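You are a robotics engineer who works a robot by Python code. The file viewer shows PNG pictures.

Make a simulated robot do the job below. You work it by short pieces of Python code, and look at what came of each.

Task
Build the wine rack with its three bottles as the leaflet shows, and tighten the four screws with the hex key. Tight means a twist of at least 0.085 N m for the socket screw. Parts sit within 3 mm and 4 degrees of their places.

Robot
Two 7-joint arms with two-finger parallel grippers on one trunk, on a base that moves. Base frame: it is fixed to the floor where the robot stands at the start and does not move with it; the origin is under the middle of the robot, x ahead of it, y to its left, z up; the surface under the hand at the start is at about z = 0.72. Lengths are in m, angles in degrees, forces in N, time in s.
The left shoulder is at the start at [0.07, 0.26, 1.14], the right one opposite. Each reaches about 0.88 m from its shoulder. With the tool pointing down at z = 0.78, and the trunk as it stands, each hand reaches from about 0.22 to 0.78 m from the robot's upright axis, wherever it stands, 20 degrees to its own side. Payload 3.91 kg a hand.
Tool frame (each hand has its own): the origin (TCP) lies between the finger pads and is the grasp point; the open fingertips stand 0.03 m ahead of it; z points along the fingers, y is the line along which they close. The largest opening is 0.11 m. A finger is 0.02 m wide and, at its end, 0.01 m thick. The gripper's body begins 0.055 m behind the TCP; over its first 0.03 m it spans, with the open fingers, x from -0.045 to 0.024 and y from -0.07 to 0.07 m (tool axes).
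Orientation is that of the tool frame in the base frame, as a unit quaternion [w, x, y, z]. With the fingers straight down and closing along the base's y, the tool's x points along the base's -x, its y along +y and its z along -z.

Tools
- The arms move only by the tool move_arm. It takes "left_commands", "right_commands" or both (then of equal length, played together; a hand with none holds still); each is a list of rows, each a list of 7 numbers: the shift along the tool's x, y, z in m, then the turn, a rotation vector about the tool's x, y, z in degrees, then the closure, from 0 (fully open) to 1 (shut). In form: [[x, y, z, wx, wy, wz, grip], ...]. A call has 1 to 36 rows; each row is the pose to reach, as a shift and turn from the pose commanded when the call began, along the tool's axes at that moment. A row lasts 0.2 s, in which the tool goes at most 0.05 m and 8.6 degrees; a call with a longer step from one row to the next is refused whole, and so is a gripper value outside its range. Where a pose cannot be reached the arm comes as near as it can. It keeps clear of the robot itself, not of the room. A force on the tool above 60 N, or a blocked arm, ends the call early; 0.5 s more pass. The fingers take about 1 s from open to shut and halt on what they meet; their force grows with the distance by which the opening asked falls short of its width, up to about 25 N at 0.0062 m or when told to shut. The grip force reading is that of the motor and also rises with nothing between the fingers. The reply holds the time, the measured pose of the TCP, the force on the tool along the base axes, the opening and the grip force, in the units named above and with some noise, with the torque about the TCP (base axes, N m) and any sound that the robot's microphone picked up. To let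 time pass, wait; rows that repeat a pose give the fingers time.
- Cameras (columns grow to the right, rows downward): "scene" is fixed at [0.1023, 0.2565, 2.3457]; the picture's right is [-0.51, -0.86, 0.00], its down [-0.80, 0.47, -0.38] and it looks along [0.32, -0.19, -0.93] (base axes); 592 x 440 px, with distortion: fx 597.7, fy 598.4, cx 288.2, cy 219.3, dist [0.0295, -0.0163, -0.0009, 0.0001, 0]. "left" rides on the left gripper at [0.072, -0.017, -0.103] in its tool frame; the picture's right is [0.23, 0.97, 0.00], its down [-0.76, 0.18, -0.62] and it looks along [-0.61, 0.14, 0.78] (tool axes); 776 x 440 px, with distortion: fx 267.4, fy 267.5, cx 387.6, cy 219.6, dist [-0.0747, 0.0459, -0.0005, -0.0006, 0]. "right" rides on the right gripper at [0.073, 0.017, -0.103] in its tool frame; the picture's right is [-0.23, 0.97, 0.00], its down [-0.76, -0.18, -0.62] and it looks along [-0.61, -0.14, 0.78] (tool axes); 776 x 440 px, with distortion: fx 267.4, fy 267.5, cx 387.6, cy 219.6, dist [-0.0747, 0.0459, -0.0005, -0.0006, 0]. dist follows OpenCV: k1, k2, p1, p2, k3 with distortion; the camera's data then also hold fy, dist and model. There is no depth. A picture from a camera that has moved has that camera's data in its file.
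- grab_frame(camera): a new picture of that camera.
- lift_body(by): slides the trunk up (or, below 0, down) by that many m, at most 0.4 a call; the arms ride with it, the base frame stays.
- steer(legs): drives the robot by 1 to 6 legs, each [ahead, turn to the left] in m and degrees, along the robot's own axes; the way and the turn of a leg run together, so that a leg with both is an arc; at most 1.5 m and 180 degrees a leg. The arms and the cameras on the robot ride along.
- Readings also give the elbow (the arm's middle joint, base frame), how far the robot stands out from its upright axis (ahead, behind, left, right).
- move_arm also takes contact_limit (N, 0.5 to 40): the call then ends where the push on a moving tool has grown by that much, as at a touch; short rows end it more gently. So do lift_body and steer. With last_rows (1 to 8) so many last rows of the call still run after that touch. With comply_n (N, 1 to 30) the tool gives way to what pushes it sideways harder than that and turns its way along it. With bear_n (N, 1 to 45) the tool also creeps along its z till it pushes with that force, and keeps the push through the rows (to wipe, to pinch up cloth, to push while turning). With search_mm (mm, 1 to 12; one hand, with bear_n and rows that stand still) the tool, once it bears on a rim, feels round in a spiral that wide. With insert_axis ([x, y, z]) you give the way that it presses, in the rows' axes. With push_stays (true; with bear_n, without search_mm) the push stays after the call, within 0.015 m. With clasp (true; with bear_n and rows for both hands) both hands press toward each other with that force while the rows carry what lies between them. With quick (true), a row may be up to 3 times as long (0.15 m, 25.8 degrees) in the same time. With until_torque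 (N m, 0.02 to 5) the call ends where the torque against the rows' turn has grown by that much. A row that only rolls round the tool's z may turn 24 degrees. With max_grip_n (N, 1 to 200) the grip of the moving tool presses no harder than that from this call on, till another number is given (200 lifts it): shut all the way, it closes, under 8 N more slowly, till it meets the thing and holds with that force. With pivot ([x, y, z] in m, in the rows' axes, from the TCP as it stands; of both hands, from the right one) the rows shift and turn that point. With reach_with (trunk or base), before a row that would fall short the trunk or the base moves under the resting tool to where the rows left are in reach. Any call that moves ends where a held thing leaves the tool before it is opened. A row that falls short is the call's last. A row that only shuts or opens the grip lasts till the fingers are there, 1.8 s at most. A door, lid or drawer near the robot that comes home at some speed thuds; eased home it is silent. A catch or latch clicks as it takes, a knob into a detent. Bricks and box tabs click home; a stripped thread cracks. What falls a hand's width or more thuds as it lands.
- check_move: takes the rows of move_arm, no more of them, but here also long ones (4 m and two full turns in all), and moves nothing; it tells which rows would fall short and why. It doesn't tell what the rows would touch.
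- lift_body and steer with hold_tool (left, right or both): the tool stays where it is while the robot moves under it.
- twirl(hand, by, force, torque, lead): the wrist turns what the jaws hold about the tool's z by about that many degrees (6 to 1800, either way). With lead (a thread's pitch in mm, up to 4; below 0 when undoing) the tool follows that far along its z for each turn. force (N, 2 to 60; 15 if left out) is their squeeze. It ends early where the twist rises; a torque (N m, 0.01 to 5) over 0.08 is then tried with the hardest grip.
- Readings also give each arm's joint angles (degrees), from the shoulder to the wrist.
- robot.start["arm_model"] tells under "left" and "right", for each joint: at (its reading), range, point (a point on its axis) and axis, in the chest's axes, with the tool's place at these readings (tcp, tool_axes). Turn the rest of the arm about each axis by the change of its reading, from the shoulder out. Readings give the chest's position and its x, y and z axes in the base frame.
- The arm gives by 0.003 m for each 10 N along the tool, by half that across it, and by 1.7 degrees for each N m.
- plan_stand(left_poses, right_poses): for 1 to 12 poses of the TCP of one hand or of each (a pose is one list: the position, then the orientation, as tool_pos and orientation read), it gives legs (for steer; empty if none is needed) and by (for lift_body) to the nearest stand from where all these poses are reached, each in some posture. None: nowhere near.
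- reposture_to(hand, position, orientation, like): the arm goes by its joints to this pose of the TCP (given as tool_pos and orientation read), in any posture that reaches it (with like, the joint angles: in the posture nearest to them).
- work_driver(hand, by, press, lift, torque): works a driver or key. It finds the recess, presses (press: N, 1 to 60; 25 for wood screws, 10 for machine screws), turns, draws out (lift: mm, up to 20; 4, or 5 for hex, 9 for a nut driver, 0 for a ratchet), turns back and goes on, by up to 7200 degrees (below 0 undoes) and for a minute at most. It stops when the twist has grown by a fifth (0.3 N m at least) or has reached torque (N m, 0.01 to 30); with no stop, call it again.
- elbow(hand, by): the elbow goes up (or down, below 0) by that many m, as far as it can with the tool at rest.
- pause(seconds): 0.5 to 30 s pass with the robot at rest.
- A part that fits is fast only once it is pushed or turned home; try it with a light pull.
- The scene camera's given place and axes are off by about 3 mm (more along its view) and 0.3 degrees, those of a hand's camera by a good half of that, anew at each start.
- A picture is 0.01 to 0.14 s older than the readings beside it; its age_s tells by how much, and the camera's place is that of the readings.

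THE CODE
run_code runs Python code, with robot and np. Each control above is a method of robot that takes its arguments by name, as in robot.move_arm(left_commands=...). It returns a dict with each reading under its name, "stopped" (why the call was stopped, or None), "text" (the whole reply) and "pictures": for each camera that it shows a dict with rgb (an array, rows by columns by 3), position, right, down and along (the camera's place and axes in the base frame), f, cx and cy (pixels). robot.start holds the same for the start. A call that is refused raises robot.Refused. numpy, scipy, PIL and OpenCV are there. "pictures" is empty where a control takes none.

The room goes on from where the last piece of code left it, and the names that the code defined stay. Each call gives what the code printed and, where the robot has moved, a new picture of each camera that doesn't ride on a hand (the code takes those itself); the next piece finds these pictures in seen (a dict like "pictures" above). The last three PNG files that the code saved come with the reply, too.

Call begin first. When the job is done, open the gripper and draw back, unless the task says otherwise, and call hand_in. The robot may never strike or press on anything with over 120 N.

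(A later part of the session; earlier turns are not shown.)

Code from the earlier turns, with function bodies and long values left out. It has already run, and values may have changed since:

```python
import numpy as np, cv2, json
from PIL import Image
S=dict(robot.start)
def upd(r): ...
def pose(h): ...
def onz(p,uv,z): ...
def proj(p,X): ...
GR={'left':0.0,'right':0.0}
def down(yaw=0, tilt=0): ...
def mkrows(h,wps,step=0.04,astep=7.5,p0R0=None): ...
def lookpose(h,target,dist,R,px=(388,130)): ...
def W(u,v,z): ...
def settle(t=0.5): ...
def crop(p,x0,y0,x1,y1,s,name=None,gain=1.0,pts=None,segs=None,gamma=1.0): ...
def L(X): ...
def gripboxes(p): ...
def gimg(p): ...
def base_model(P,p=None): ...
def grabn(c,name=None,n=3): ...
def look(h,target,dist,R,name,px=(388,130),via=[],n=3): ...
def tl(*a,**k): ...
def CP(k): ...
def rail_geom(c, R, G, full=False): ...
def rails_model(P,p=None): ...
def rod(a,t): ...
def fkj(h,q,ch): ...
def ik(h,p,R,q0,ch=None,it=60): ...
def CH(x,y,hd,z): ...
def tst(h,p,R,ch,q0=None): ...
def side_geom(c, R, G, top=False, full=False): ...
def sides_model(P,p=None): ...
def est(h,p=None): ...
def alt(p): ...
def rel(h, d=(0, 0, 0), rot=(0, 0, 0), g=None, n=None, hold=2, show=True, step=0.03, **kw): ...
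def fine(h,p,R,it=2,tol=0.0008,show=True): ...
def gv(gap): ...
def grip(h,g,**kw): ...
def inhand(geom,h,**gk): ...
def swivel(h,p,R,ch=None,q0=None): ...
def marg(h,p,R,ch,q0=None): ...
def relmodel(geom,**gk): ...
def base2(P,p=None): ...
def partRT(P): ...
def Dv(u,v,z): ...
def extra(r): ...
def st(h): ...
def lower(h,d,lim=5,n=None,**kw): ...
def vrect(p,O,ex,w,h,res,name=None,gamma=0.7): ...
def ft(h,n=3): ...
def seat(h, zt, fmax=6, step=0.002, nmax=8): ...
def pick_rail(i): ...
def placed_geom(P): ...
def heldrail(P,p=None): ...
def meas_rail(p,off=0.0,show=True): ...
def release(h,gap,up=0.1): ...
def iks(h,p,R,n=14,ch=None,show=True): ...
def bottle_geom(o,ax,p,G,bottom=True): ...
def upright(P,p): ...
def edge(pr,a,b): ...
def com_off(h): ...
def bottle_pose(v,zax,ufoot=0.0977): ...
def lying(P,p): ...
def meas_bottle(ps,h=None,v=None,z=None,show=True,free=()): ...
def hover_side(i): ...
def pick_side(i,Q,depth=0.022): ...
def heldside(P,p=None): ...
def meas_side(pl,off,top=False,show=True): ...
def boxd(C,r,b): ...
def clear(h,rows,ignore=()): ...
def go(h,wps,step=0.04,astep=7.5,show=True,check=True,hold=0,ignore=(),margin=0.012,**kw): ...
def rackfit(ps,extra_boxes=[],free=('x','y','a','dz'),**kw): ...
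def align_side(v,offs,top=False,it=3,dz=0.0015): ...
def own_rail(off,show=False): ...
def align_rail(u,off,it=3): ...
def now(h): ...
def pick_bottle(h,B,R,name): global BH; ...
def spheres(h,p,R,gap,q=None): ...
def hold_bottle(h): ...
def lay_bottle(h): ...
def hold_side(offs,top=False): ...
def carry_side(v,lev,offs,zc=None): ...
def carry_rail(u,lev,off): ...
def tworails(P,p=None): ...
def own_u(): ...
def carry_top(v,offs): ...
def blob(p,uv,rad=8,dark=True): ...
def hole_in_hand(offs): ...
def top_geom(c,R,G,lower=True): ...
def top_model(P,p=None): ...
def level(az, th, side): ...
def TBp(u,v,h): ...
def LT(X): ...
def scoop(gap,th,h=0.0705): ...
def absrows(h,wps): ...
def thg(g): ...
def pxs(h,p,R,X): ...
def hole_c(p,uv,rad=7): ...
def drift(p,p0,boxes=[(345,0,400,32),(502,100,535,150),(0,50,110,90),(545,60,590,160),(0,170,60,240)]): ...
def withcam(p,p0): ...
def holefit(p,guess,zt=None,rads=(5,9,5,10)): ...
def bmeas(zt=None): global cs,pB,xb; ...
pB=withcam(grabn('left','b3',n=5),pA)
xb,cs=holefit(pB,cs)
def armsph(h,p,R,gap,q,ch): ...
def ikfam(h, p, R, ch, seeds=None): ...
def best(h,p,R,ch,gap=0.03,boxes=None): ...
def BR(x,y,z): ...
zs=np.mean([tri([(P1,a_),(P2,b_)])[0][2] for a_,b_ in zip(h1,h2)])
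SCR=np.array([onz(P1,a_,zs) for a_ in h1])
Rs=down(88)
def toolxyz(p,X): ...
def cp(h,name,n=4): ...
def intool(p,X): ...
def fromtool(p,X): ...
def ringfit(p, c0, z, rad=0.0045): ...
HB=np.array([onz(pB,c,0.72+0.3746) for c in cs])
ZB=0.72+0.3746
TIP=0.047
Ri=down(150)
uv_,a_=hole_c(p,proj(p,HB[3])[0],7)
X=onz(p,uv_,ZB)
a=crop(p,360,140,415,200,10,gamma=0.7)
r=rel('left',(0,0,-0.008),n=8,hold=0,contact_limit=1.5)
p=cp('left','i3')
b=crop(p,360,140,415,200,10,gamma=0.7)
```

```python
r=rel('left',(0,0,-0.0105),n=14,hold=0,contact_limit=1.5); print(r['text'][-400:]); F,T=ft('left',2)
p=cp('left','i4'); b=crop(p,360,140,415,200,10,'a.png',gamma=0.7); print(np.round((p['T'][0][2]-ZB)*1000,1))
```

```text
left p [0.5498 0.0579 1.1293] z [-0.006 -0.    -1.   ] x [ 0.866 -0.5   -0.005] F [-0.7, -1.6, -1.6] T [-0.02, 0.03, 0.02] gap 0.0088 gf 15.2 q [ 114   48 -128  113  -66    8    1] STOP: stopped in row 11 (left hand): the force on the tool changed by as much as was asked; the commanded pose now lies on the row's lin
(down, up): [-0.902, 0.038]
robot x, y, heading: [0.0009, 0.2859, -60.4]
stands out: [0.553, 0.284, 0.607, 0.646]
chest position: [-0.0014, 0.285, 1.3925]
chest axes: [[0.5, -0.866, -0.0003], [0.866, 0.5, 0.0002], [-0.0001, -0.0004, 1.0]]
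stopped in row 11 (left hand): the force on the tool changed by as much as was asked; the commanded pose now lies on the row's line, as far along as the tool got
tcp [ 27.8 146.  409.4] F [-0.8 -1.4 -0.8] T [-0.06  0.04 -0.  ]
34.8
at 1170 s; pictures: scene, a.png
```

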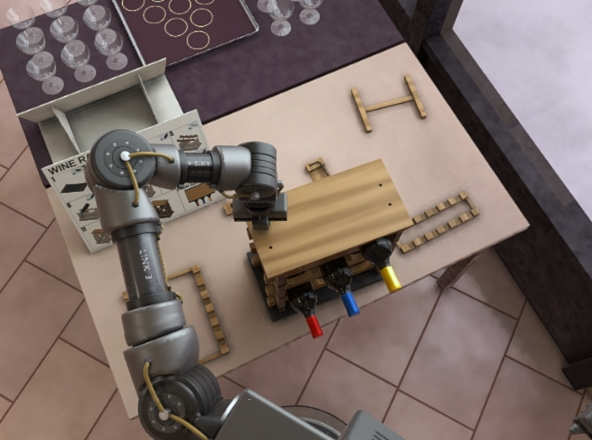

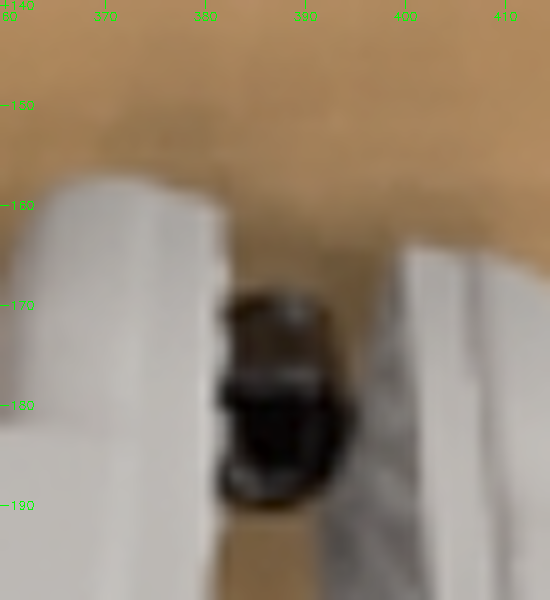

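```python
r=rel('left',Dv(-0.0003,-0.0006,-0.0004),n=1,hold=3,show=False); F,T=ft('left',2)
r=upd(robot.twirl(hand='left',by=360,force=6,lead=0.8,torque=0.03)); print(r['text'][r['text'].find('chest axes'):]); st('left'); F,T=ft('left',1)
p=cp('left','i5'); b=crop(p,350,140,425,210,10,'a.png',gamma=0.7); print(np.round((p['T'][0][2]-ZB)*1000,1))
```

```text
tcp [ 27.8 145.7 409.3] F [-0.1 -0.5  0.2] T [-0.02  0.01  0.03]
chest axes: [[0.5001, -0.866, -0.0001], [0.866, 0.5001, 0.0], [0.0001, -0.0001, 1.0]]
fingers rolled: 360.0
strokes: 4
left p [0.5493 0.0569 1.1294] z [-0.003  0.005 -1.   ] x [ 0.867 -0.499 -0.005] F [-0.2, -0.2, 0.3] T [0.01, -0.04, 0.02] gap 0.0161 gf 0.1 q [  98   52 -102  111  -84    3   -1] 
tcp [ 26.8 144.7 408.6] F [ 0.  -0.5  0.5] T [0.01 0.01 0.01]
34.1
at 1196 s; pictures: scene, a.png
```

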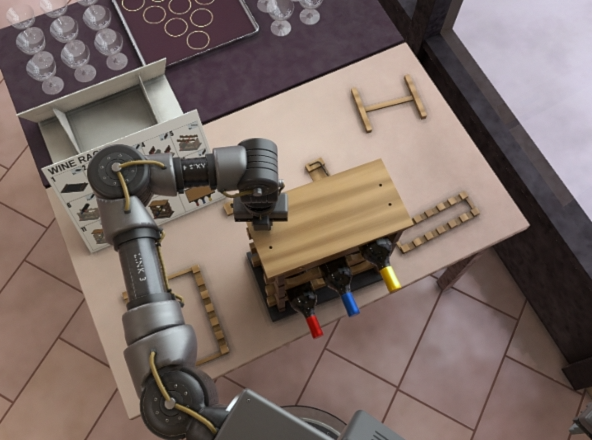

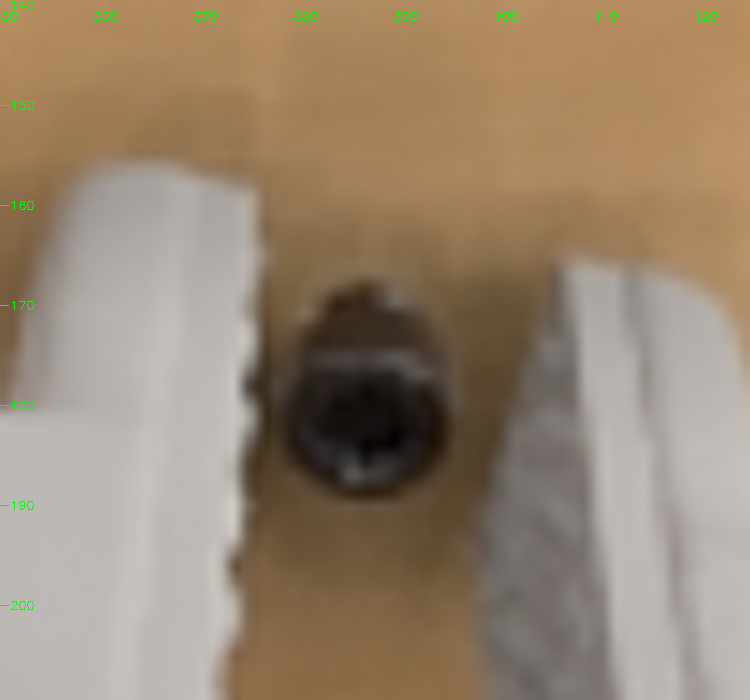

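```python
pprev=p
r=upd(robot.twirl(hand='left',by=720,force=6,lead=0.8,torque=0.03)); print(r['text'][r['text'].find('chest axes'):]); st('left'); F,T=ft('left',1)
p=cp('left','i6'); a=crop(pprev,360,150,415,200,10,gamma=0.6); b=crop(p,360,150,415,200,10,gamma=0.6); Image.fromarray(np.hstack([a,b])).save('a.png'); print(np.round((p['T'][0][2]-ZB)*1000,1))
```

```text
chest axes: [[0.5001, -0.866, -0.0001], [0.866, 0.5001, 0.0001], [0.0, -0.0001, 1.0]]
fingers rolled: 720.0
strokes: 6
left p [0.549  0.0572 1.1262] z [-0.014  0.004 -1.   ] x [ 0.865 -0.502 -0.014] F [0.5, 0.7, 0.2] T [-0.03, -0.01, 0.02] gap 0.0168 gf 0.0 q [  97   52 -101  111  -84    3   -2] 
tcp [ 26.7 145.3 406.4] F [0.3 0.1 0.1] T [ 0.01 -0.02  0.  ]
31.8
at 1240 s; pictures: scene, a.png
```

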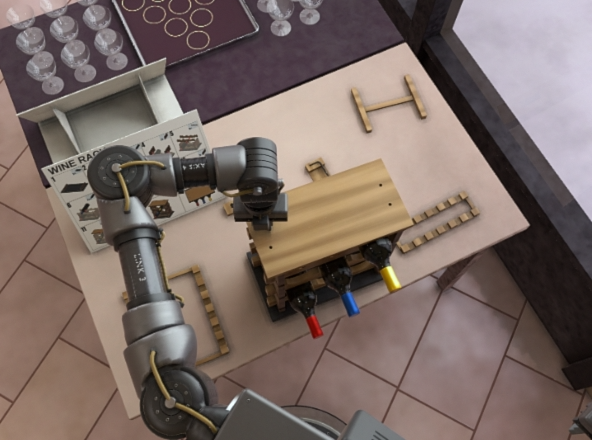

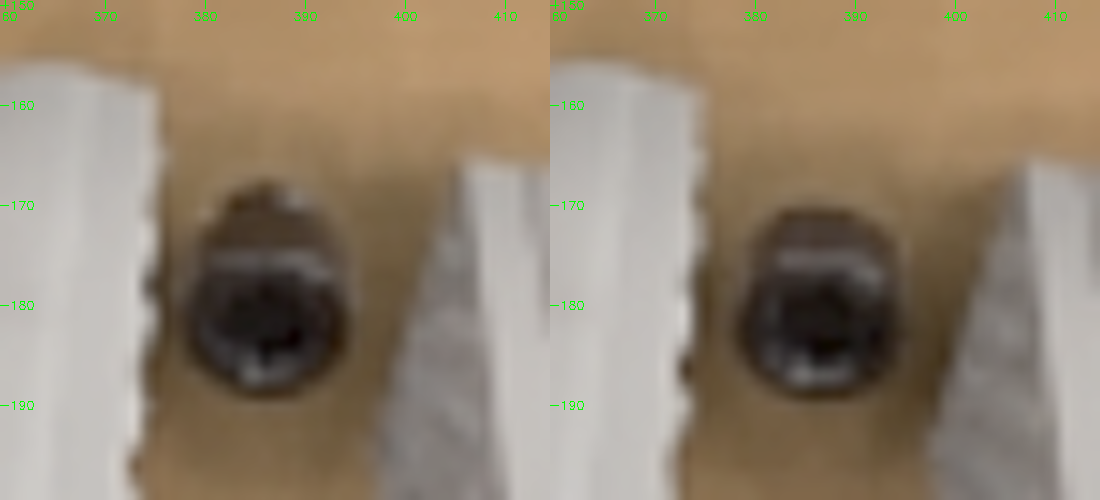

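```python
r=rel('left',(0,0,0.02),n=4,hold=0,contact_limit=3,show=False); r=rel('left',(0,0,0.05),g=gv(0.06),show=False)
tg=HB[3]+[0,0,0.004]
for yaw,tilt in [(260,40),(230,40),(200,40),(170,35),(215,45)]:
    w=lookpose('left',tg,0.19,down(yaw,tilt),(388,160)); wl=[(pose('left')[0],down(yaw)),w]
    rows=mkrows('left',wl); print(yaw,tilt,np.round(L(w[0]),3),len(rows),robot.check_move(left_commands=rows)['text'][:120],{k:round(v,3) for k,v in clear('left',rows).items() if v<0.1})
```

```text
260 40 [0.026 0.195 0.425] 21 every row is in reach {'rack': np.float64(0.044), 'top': np.float64(0.023)}
230 40 [0.051 0.189 0.425] 17 every row is in reach {'rack': np.float64(0.037), 'top': np.float64(0.023)}
200 40 [0.07  0.171 0.425] 13 every row is in reach {'rack': np.float64(0.037), 'top': np.float64(0.023)}
170 35 [0.074 0.146 0.429] 8 every row is in reach {'rack': np.float64(0.046), 'top': np.float64(0.026)}
215 45 [0.065 0.184 0.42 ] 16 every row is in reach {'rack': np.float64(0.033), 'top': np.float64(0.019)}
at 1243 s; pictures: scene
```

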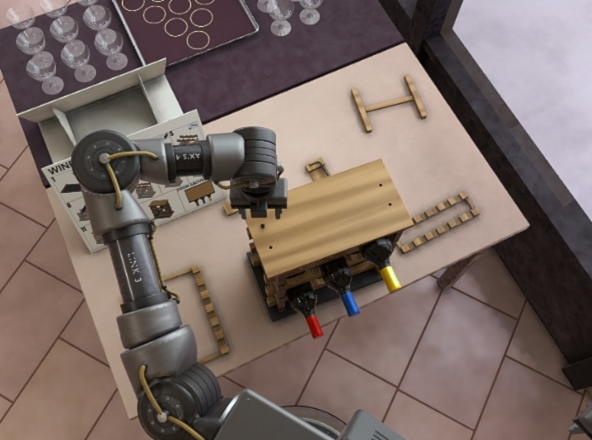

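```python
t0_=pose('left')[0]
pp=look('left',tg,0.19,down(245,50),'side1',px=(388,195),via=[(t0_,down(245))],n=5); p=CP('side1')
uv_=proj(p,HB[3])[0]; x0,y0=int(uv_[0]),int(uv_[1])
print(uv_,proj(p,HB[3]+[0,0,0.005]))
crop(p,x0-25,y0-30,x0+25,y0+25,14,'a.png',gamma=0.7); crop(p,0,0,776,300,2,'b.png',gamma=0.8)
```

```text
Traceback (most recent call last):
  File "code166", line 2, in <module>
    pp=look('left',tg,0.19,down(245,50),'side1',px=(388,195),via=[(t0_,down(245))],n=5); p=CP('side1')
  File "code21", line 10, in look
    w=lookpose(h,target,dist,R,px); r=go(h,via+[w],hold=2,show=False); settle(); p=grabn(h,name,n)
                                      ~~^^^^^^^^^^^^^^^^^^^^^^^^^^^^^
  File "code75", line 38, in go
    if bad: raise RuntimeError('too close '+str(bad))
            ^^^^^^^^^^^^^^^^^^^^^^^^^^^^^^^^^^^^^^^^^
RuntimeError: too close {'top': -0.006}
at 1243 s; pictures: scene
```

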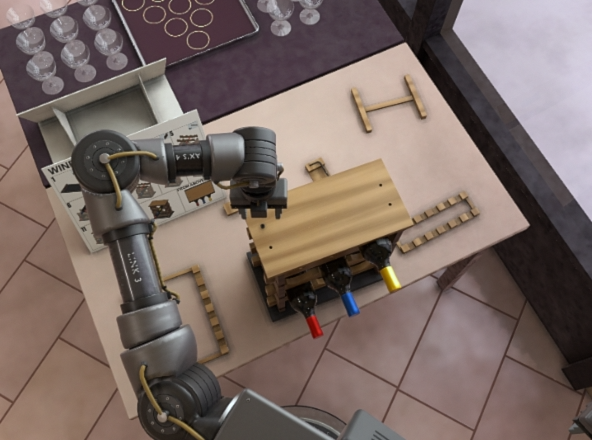

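```python
pp=look('left',tg,0.21,down(245,52),'side1',px=(388,170),via=[(t0_,down(245))],n=5); p=CP('side1'); print(now('left'))
uv_=proj(p,HB[3])[0]; x0,y0=int(uv_[0]),int(uv_[1])
print(uv_,proj(p,HB[3]+[0,0,0.005]))
crop(p,x0-25,y0-30,x0+25,y0+25,14,'a.png',gamma=0.7); crop(p,0,0,776,300,2,'b.png',gamma=0.8)
```

```text
side1 tcp [0.5784 0.1303 1.1309] err [ 0.4 -0.7  0.4] [ 0.5  -0.19 -0.32] camdiff base [ 0.7 -1.1 -0.4] rot [-0.13  0.01  0.06]
{'rack': 0.046, 'top': 0.019}
[387.2447 166.0127] [[386.1035 172.2571]]
at 1248 s; pictures: scene, a.png, b.png
```

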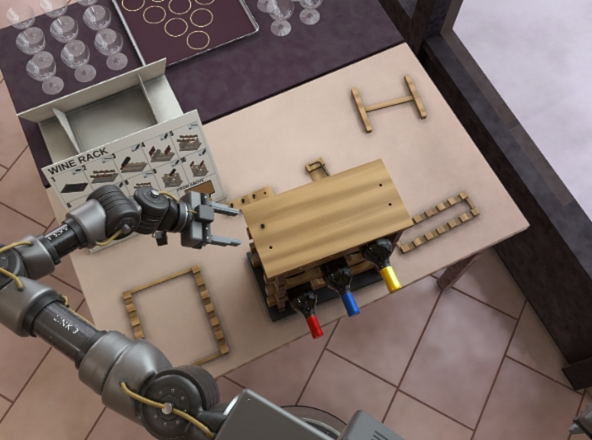

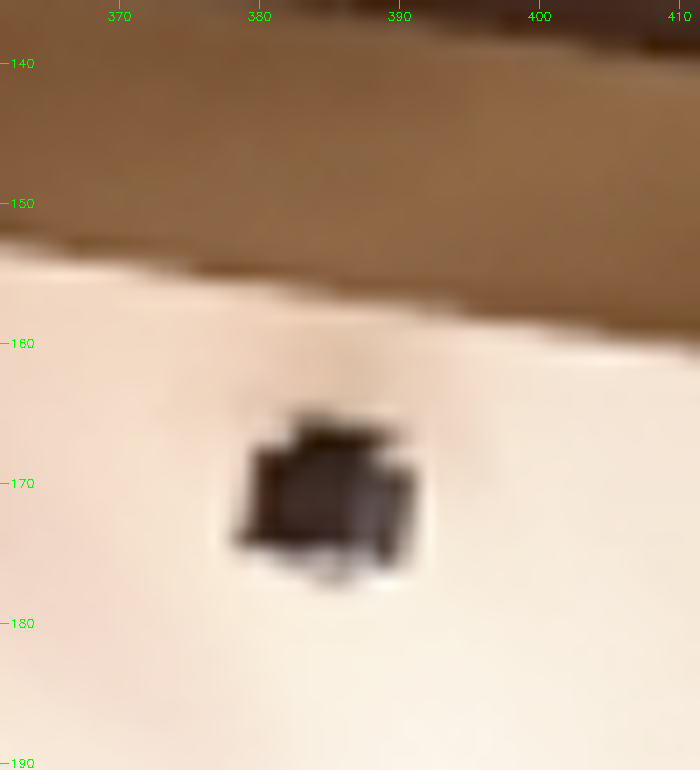

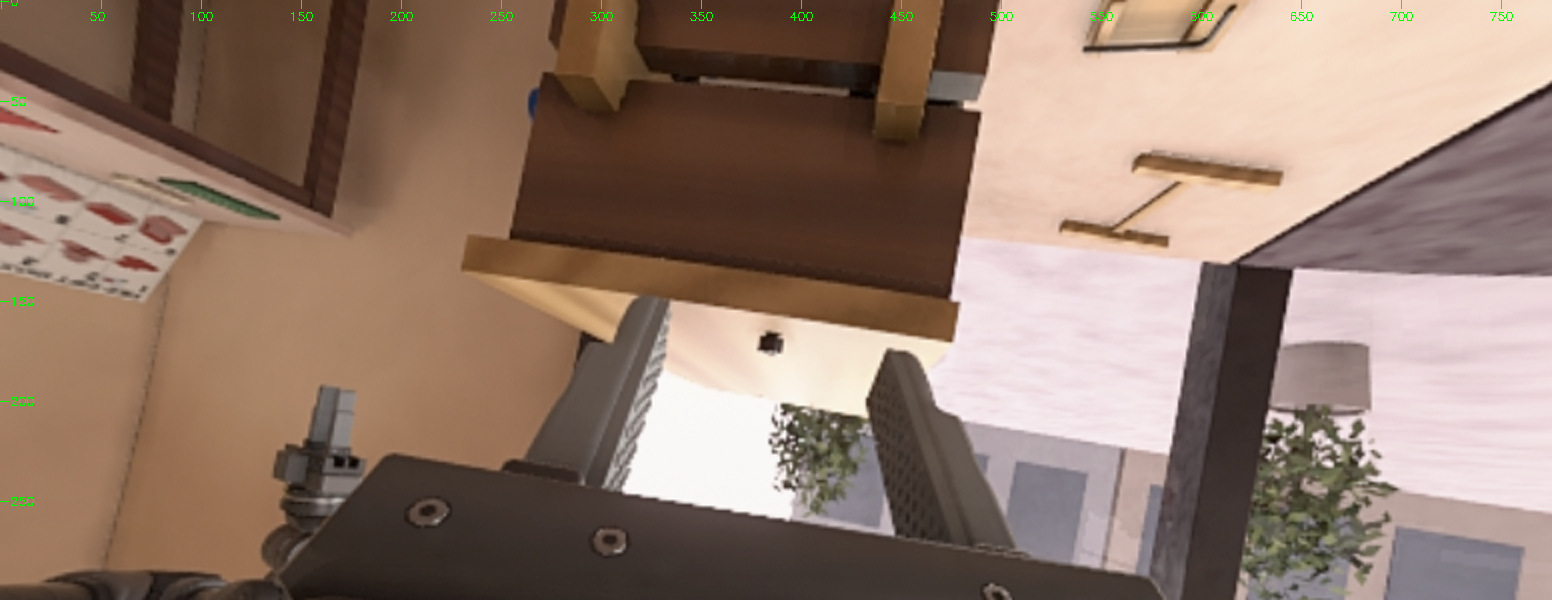

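```python
r=go('left',[(t0_+[0.02,0.02,0.02],down(245)),(np.array([0.6,0.085,1.27]),down(150))],hold=0,show=False)
r=go('left',[(np.array([0.6,0.085,1.33]),down(120),gv(0.026))],hold=0)
def toP():
    r=upd(robot.steer(legs=[[0.13,0]])); assert r['stopped'] is None
    r=upd(robot.lift_body(by=float(1.245-S['chest position'][2]))); settle(); print(S['robot x, y, heading'],S['chest position'],pose('left')[0])
def toscrew(i):
    r=go('left',[(np.array([0.75,0.0,1.18]),down(105),gv(0.026)),(np.array([0.775,SCR[i][1]*0.5,0.95]),Rs)],hold=0,margin=0.03,show=False)
    r=go('left',[(SCR[i]+[0,0,0.06],Rs),(SCR[i]+[0,0,0.038],Rs)],hold=2,show=False); fine('left',SCR[i]+[0,0,0.038],Rs,it=1); print(now('left'))
    p=cp('left','h1'); uv_,X=ringfit(p,SCR[i],zs); d=intool(p,X); print(np.round(uv_,1),np.round(d*1000,2)); assert np.hypot(d[0],d[1])<0.005
    rel('left',p['T'][1]@np.array([d[0]-0.0003,d[1],d[2]-0.0238]),n=3,hold=3,show=False)
    for k in range(3):
        p=cp('left','h2'); uv_,X=ringfit(p,X,zs); d=intool(p,X); print(np.round(uv_,1),np.round(d*1000,2))
        if np.hypot(d[0],d[1])<0.0006 or k==2: break
        rel('left',p['T'][1]@np.array([d[0],d[1],0])*0.8,n=1,hold=3,show=False)
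    crop(p,340,130,440,210,8,'a.png',gamma=0.6,pts=[uv_])
toP(); toscrew(1)
```

```text
left p [0.6    0.0848 1.3296] z [-0.002  0.001 -1.   ] x [ 0.504 -0.864 -0.002] F [-0.1, 0.5, 0.2] T [0.01, 0.0, -0.01] gap 0.0261 gf 0.1 q [ 144   47 -136  103  -80   32  -45] 
[0.0643, 0.1727, -59.7] [0.0622, 0.1735, 1.244] [ 0.6663 -0.0276  1.1817]
fine left left over [-0.1 -0.9  0.1] [ 0.18 -0.04  0.3 ]
{'rack': 0.055, 'leaflet': 0.061, 'table': 0.037, 'top': 0.044}
[386.4 171. ] [-0.24  0.3  37.91]
[387.  180.7] [ 1.64  0.3  23.31]
[384.8 182.4] [ 0.09 -0.58 23.67]
at 1267 s; pictures: scene, a.png
```

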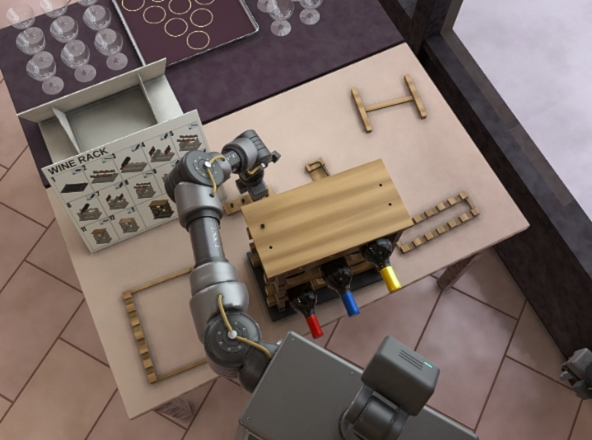

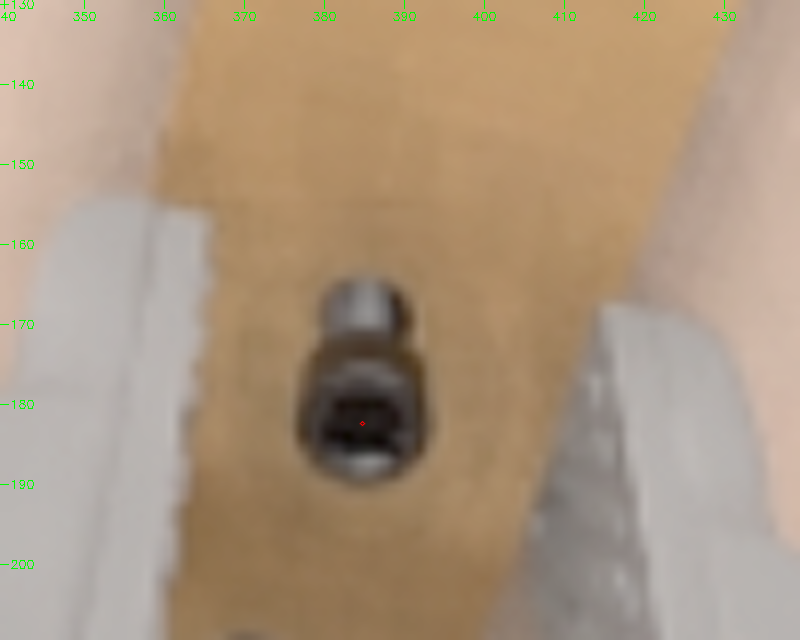

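```python
def takescrew(dy=0):
    if abs(dy)>0.0004: rel('left',pose('left')[1]@np.array([0,dy,0]),n=1,hold=3,show=False)
    rows=[[0,0,0,0,0,0,gv(0.014)]]*2; upd(robot.move_arm(left_commands=rows)); grip('left',1.0,max_grip_n=15); assert 0.008<S['left_finger_gap']<0.0095
    r=rel('left',(0,0,0.03),n=10,hold=1,contact_limit=6,show=False); assert r['stopped'] is None
    p=cp('left','h4'); return crop(p,350,130,425,210,8,gamma=0.6,pts=proj(p,fromtool(p,[[0,0.0004,z] for z in (0.024,0.029,0.0478)])))
def upout():
    r=go('left',[(np.array([0.775,pose('left')[0][1]*0.5,0.95]),Rs),(np.array([0.75,0.0,1.17]),down(105)),(np.array([0.66,-0.03,1.19]),down(120))],hold=0,margin=0.025,show=False)
    r=upd(robot.lift_body(by=float(1.39-S['chest position'][2])))
def overhole(k,hgt=0.012):
    r=go('left',[(HB[k]+[0,0,TIP+0.05],Ri),(HB[k]+[0,0,TIP+hgt],Ri)],hold=2); fine('left',HB[k]+[0,0,TIP+hgt],Ri,it=1)
    p=cp('left','i1'); uv_,a_=hole_c(p,proj(p,HB[k])[0],6); X=onz(p,uv_,ZB); print(np.round(uv_,1),np.round(X,4),np.round(intool(p,X)*1000,2))
    return p,X,crop(p,350,130,425,210,8,gamma=0.7,pts=[uv_])
TIP=0.0478
a=takescrew(-0.0008); upout(); p,X,b=overhole(0,0.018); Image.fromarray(np.hstack([a,b])).save('a.png')
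```

```text
left p [ 0.7693 -0.0254  0.7738] z [-0.    -0.003 -1.   ] x [-0.04  -0.999  0.003] F [0.1, 0.7, 0.7] T [0.01, 0.0, -0.01] gap 0.0086 gf 15.5 q [  82   48 -125   68  -49   10  -98] 
left p [ 0.4518 -0.2218  1.16  ] z [ 0.008 -0.002 -1.   ] x [ 0.865 -0.502  0.008] F [-0.6, 0.2, 0.8] T [-0.02, -0.01, -0.02] gap 0.0086 gf 15.6 q [ 112   14 -121   98  -63   17   22] 
fine left left over [-0.  -0.6 -0. ] [-0.06  0.01  0.25]
[388.  152.8] [ 0.4495 -0.2207  1.0946] [-0.95  1.38 65.71]
at 1283 s; pictures: scene, a.png
```

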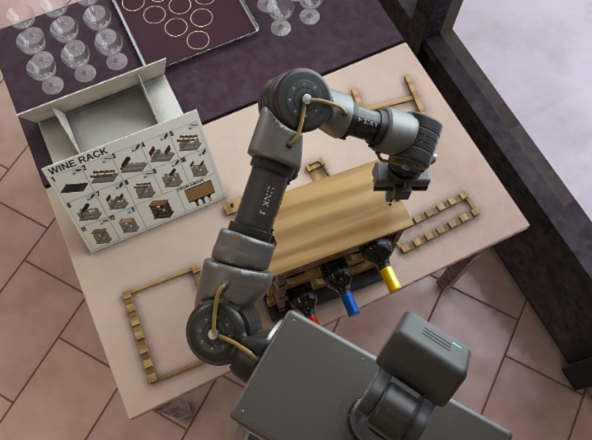

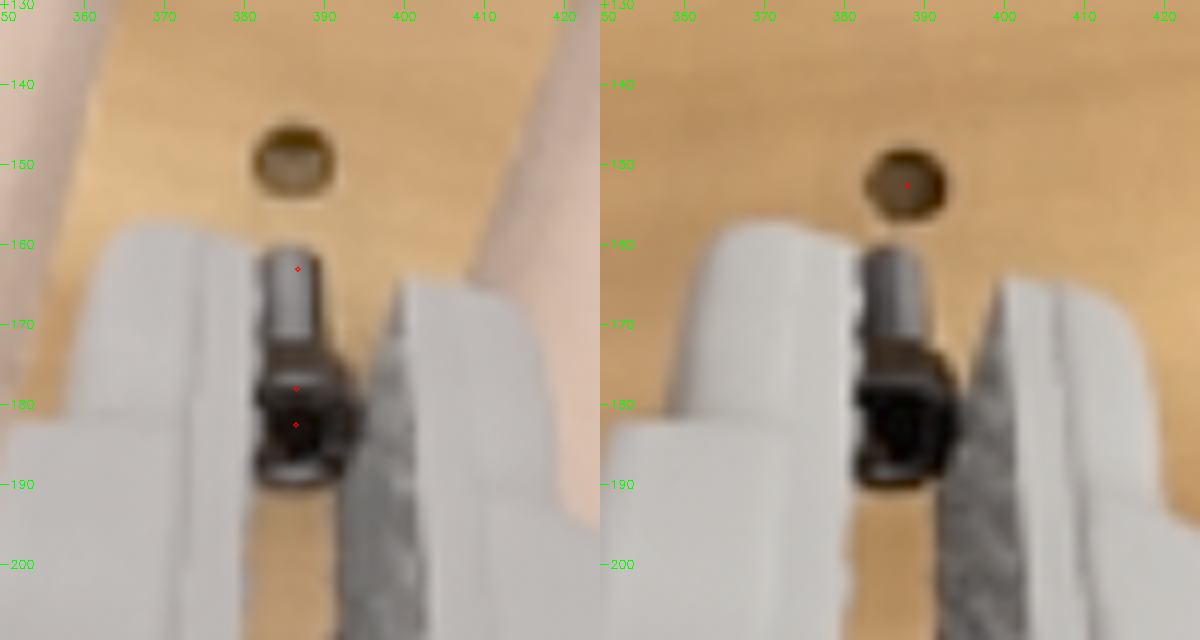

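```python
def lowertip(p,X,tx,ty,h=0.003):
    d=intool(p,X); r=rel('left',p['T'][1]@np.array([d[0]-tx,d[1]-ty,d[2]-TIP-h]),n=3,hold=3,show=False)
    p=cp('left','i2'); d=intool(p,X); print('hole in tool',np.round(d*1000,2))
    ring=proj(p,fromtool(p,[[tx+0.003*np.cos(a),ty+0.003*np.sin(a),d[2]] for a in np.arange(0,6.28,0.5236)]))
    crop(p,365,145,410,195,14,'a.png',gamma=0.7,pts=ring); return p
p=lowertip(p,X,-0.0002,-0.0001)
```

```text
hole in tool [ 1.22  0.98 50.45]
at 1285 s; pictures: scene, a.png
```

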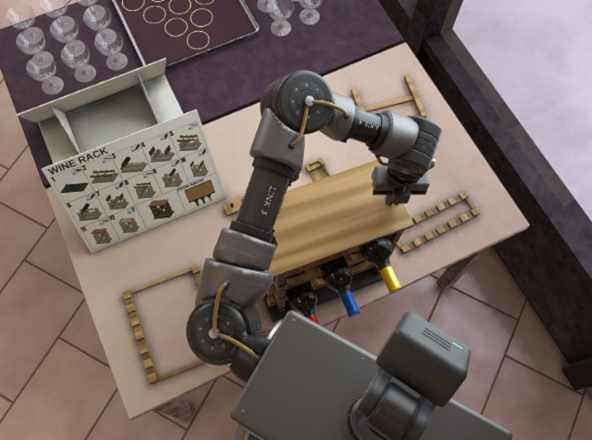

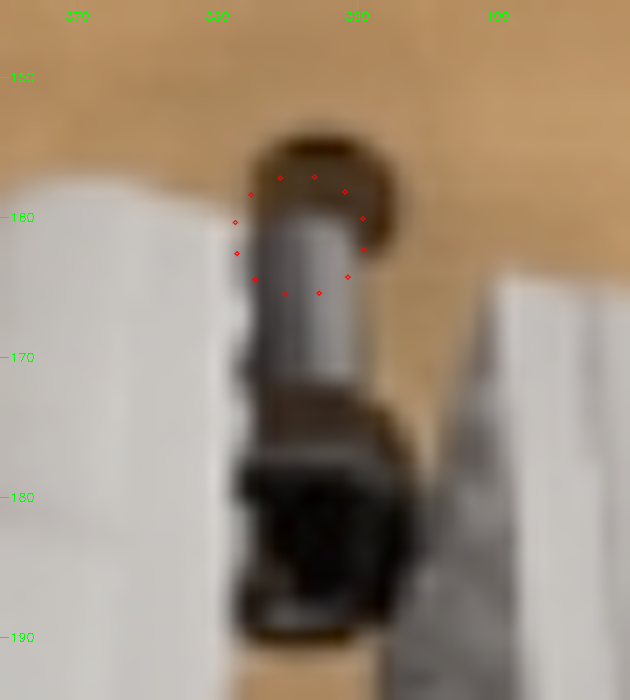

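```python
X2=onz(p,(387.5,158.9),ZB); print(np.round(intool(p,X2)*1000,2))
p=lowertip(p,X2,-0.0002,-0.0001,h=0.002)
```

```text
[ 1.7   0.49 50.45]
hole in tool [-0.5  -0.17 50.5 ]
at 1287 s; pictures: scene, a.png
```

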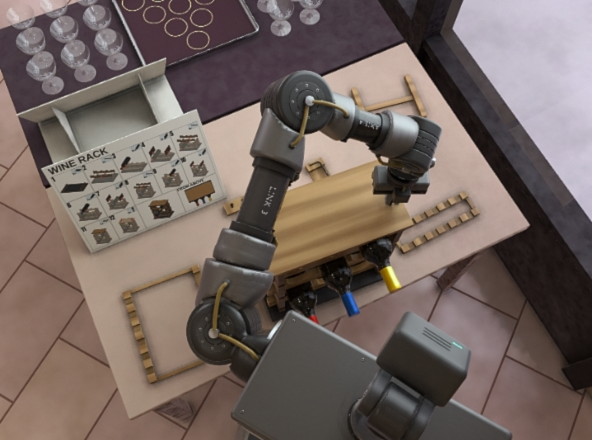

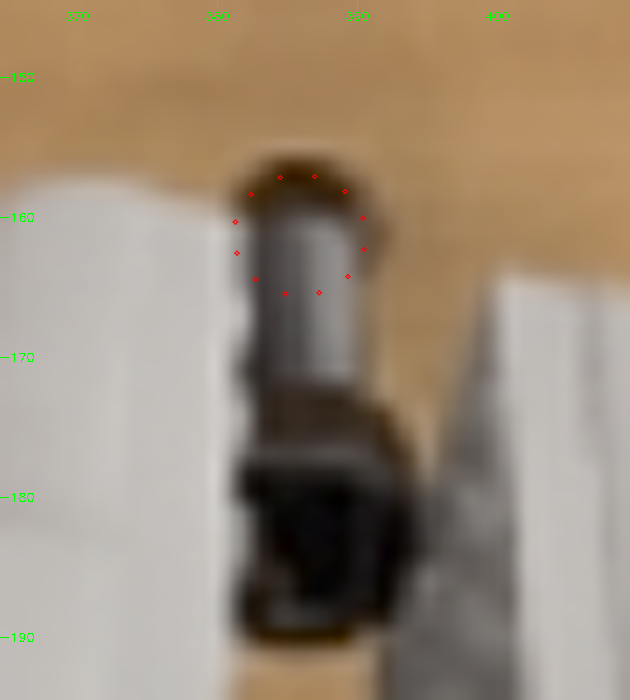

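```python
def insert(dx=0,dy=0,depth=0.0175):
    R=pose('left')[1]
    if dx or dy: rel('left',R@np.array([dx,dy,0]),n=1,hold=2,show=False)
    r=rel('left',(0,0,-depth),n=20,hold=0,contact_limit=1.5,show=False); F,T=ft('left',2)
    p=cp('left','i4'); crop(p,360,140,415,200,10,'a.png',gamma=0.7); print('tcp over board',np.round((p['T'][0][2]-ZB)*1000,1)); return F
F=insert()
```

```text
left p [ 0.4496 -0.2216  1.1293] z [-0.001  0.002 -1.   ] x [ 0.864 -0.504 -0.002] F [-0.7, 0.9, -1.7] T [-0.03, -0.02, -0.02] gap 0.0086 gf 14.9 q [ 109   14 -122   97  -61   15   22] STOP: stopped in row 20 (left hand): the force on the tool changed by as much as was asked; the commanded pose now lies on the row's lin
tcp [ -25.  -145.9  408.9] F [-0.4  0.5 -2.3] T [ 0.02 -0.02 -0.02]
tcp over board 34.3
at 1293 s; pictures: scene, a.png
```

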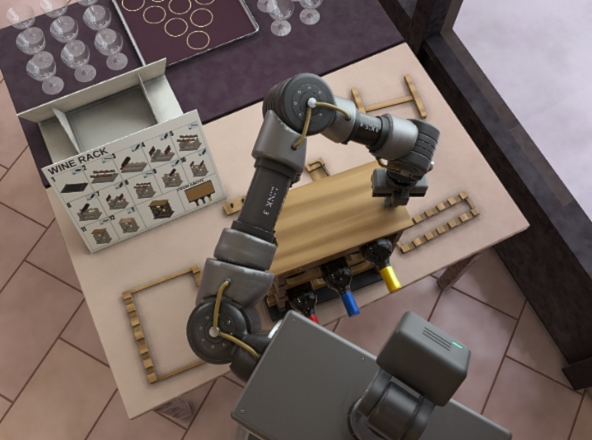

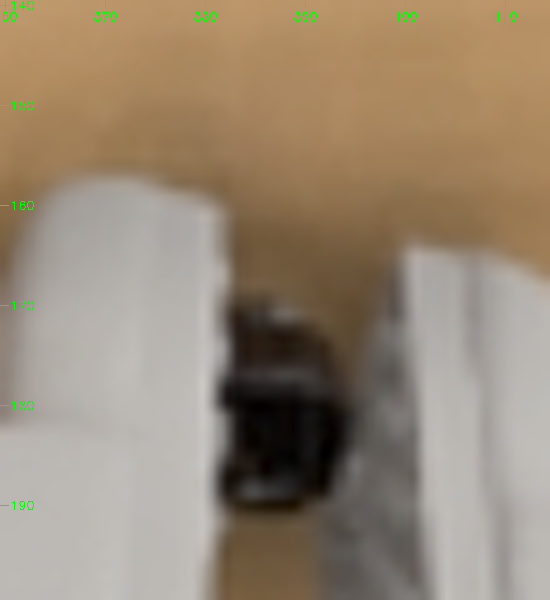

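```python
def start(F):
    r=rel('left',Dv(*np.clip(F[:2]*0.0004,-0.0008,0.0008),np.clip(F[2]*0.00025,-0.0007,0.0005)),n=1,hold=3,show=False); ft('left',1)
    r=upd(robot.twirl(hand='left',by=360,force=6,lead=0.8,torque=0.03)); print(r['stopped'],r['text'][r['text'].find('fingers rolled'):].replace('\n','; ')); GR['left']=gv(S['left_finger_gap']); ft('left',1)
    p=cp('left','i5'); h=p['T'][0][2]-ZB; a=crop(p,360,150,415,200,10,gamma=0.6); print('over board',round(h*1000,1))
    if h<0.0338: rel('left',(0,0,0.0342-h),n=1,hold=2,show=False)
    r=upd(robot.twirl(hand='left',by=720,force=6,lead=0.8,torque=0.03)); print(r['stopped'],r['text'][r['text'].find('fingers rolled'):].replace('\n','; ')); GR['left']=gv(S['left_finger_gap']); ft('left',1)
    p=cp('left','i6'); b=crop(p,360,150,415,200,10,gamma=0.6); Image.fromarray(np.hstack([a,b])).save('a.png'); print('over board',np.round((p['T'][0][2]-ZB)*1000,1))
start(F)
```

```text
tcp [ -25.  -145.9  408.9] F [-0.5  0.5 -2. ] T [0.01 0.02 0.01]
None fingers rolled: 360.0; strokes: 3
tcp [ -24.9 -145.9  408.2] F [0.3 0.4 0.2] T [ 0.01  0.01 -0.02]
over board 33.5
None fingers rolled: 720.0; strokes: 5
tcp [ -23.6 -144.8  406.2] F [-0.1 -0.3 -0.1] T [0.01 0.01 0.02]
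over board 31.6
at 1356 s; pictures: scene, a.png
```

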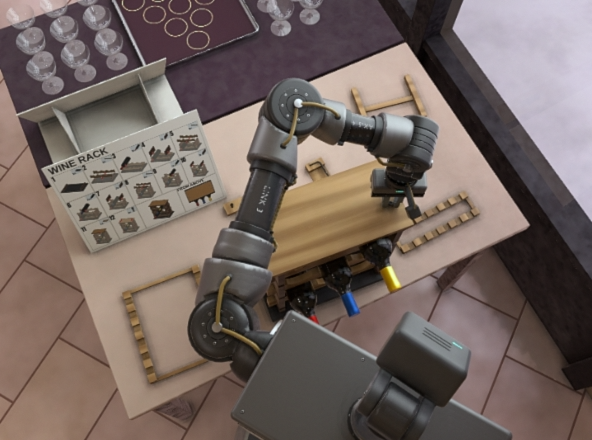

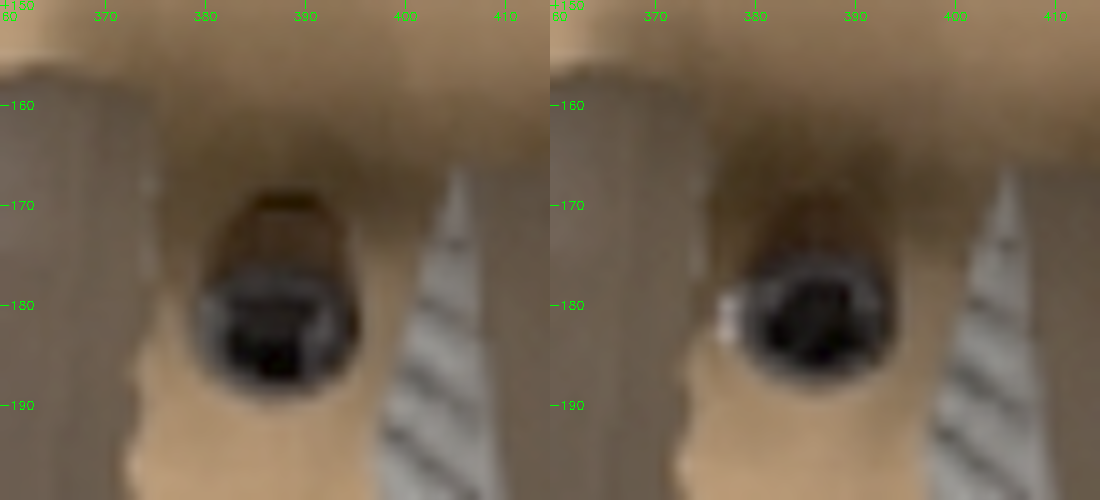

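```python
def leave():
    r=rel('left',(0,0,0.015),n=3,hold=0,contact_limit=3,show=False); assert r['stopped'] is None
    r=rel('left',(0,0,0.06),g=gv(0.026)); t,R=pose('left')
    r=go('left',[(t+[0,0,0.03],down(120))],hold=0,show=False)
    r=go('left',[(BR(0.475,0.42,1.33),down(120))],hold=0)
leave(); r=upd(robot.lift_body(by=float(1.245-S['chest position'][2]))); settle(); toscrew(2)
```

```text
left p [ 0.453  -0.2203  1.2017] z [-0.01   0.003 -1.   ] x [-0.859  0.511  0.01 ] F [0.4, -0.8, -0.2] T [0.02, -0.04, 0.0] gap 0.0256 gf 0.1 q [ 113   17 -114   97  -70   20 -161] 
left p [ 0.6657 -0.0263  1.3302] z [ 0. -0. -1.] x [ 0.5   -0.866  0.   ] F [-1.0, -0.1, -0.2] T [0.0, -0.05, 0.0] gap 0.0256 gf 0.1 q [ 144   47 -136  103  -81   32  -46] 
fine left left over [-0.8 -0.6  0.2] [ 0.07 -0.12  0.06]
{'rack': 0.072, 'leaflet': 0.05, 'table': 0.036, 'top': 0.055}
[386.3 171. ] [-0.19  0.21 37.75]
[385.5 182.1] [ 0.36 -0.25 23.69]
at 1376 s; pictures: scene, a.png
```

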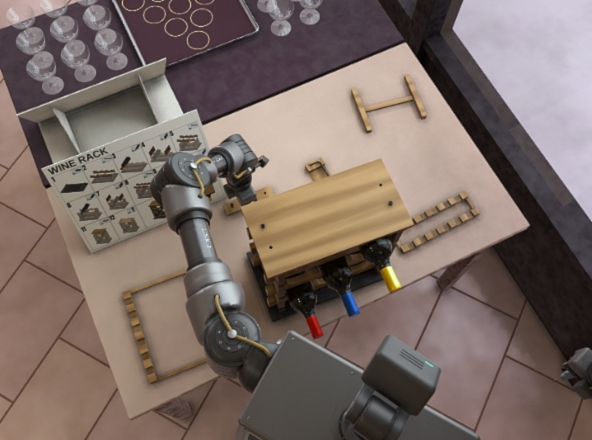

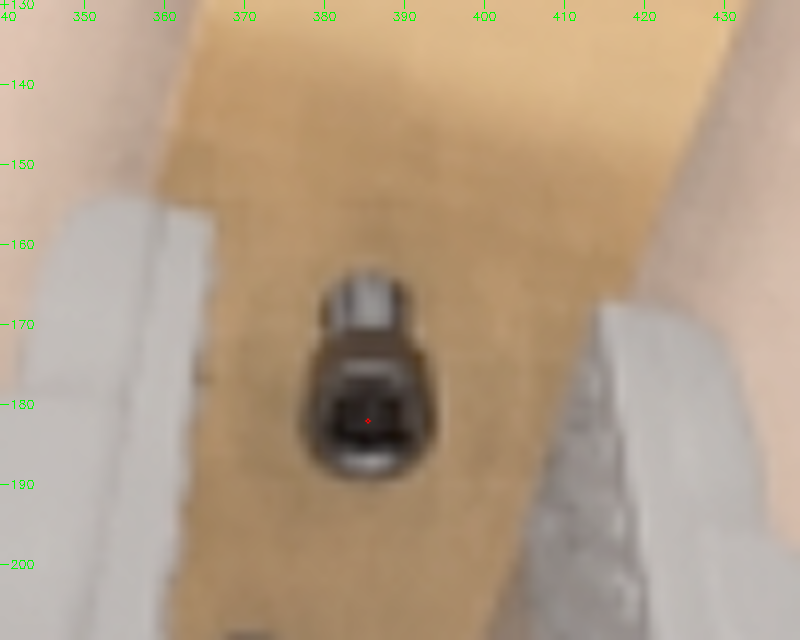

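```python
a=takescrew(-0.0005); upout(); p,X,b=overhole(2,0.018); Image.fromarray(np.hstack([a,b])).save('b.png')
p=lowertip(p,X,0.0,0.0003)
```

```text
left p [0.7741 0.0108 0.7741] z [-0.003  0.    -1.   ] x [-0.037 -0.999  0.   ] F [-0.3, -0.4, 0.1] T [0.06, 0.02, 0.01] gap 0.0088 gf 16.9 q [  82   52 -126   71  -48    8  -99] 
left p [ 0.5    -0.2303  1.1592] z [ 0.    -0.006 -1.   ] x [ 0.862 -0.507  0.004] F [0.2, -0.3, -0.2] T [-0.01, -0.01, 0.03] gap 0.0088 gf 17.2 q [ 112   17 -123   92  -63   20   12] 
fine left left over [-1.   0.9 -1.3] [-0.36 -0.1  -0.05]
[387.1 151.9] [ 0.5015 -0.23    1.0946] [-1.01  0.8  66.99]
hole in tool [ 0.89  1.7  50.59]
at 1393 s; pictures: scene, b.png, a.png
```

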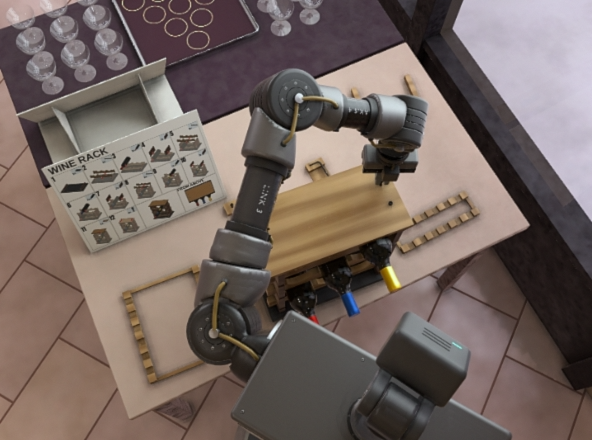

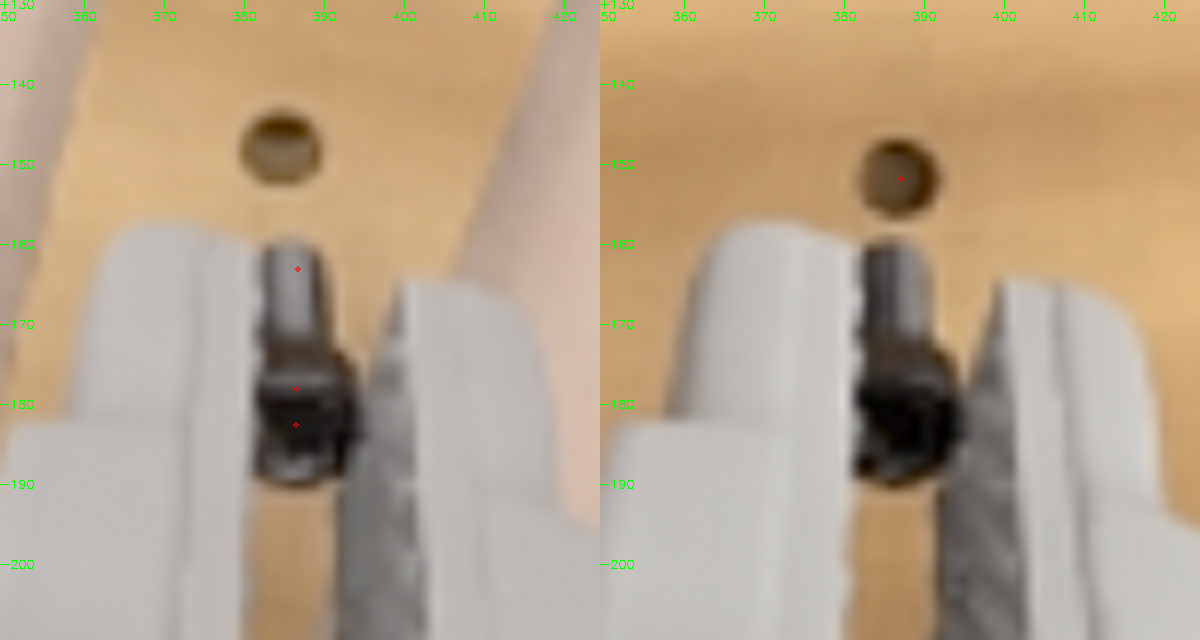

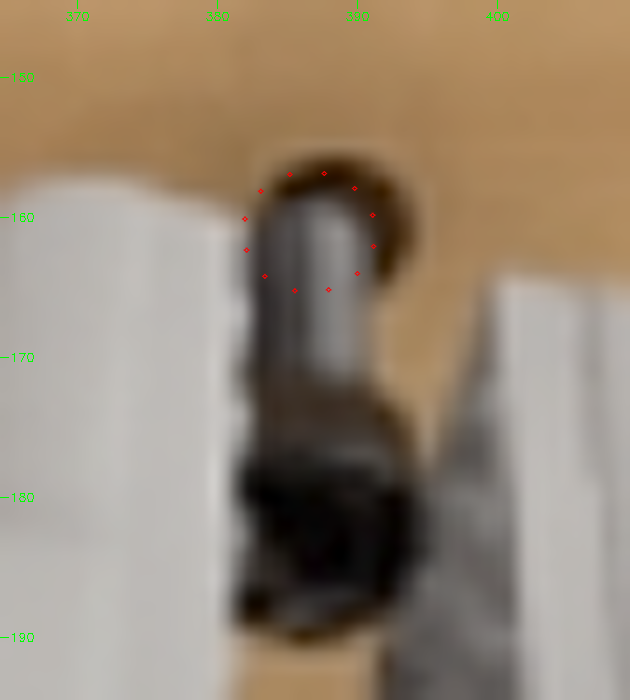

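```python
X2=onz(p,(388.7,160.4),ZB); print(np.round(intool(p,X2)*1000,2))
p=lowertip(p,X2,0.0003,0.0001,h=0.002)
```

```text
[ 0.79  1.49 50.59]
hole in tool [-0.93  0.14 50.81]
at 1395 s; pictures: scene, a.png
```

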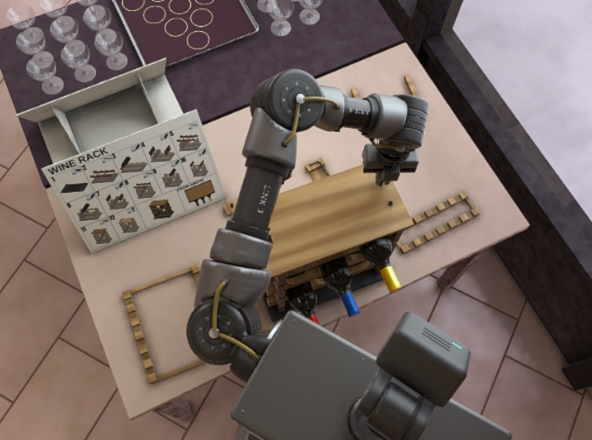

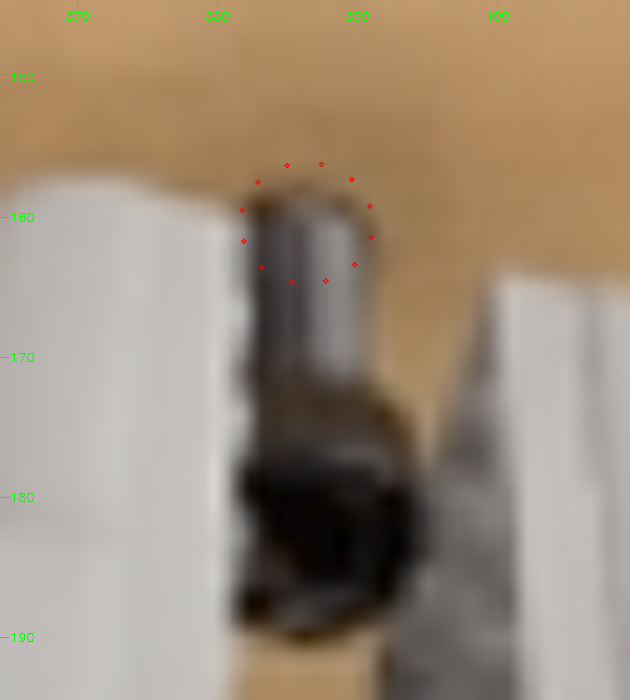

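```python
rel('left',p['T'][1]@np.array([-0.0011,0,0]),n=1,hold=3,show=False)
p=cp('left','i2'); d=intool(p,X2); print(np.round(d*1000,2))
ring=proj(p,fromtool(p,[[0.0003+0.003*np.cos(a),0.0001+0.003*np.sin(a),d[2]] for a in np.arange(0,6.28,0.5236)])); crop(p,365,145,410,195,14,'a.png',gamma=0.7,pts=ring)
```

```text
[ 0.12 -0.13 49.93]
at 1396 s; pictures: scene, a.png
```

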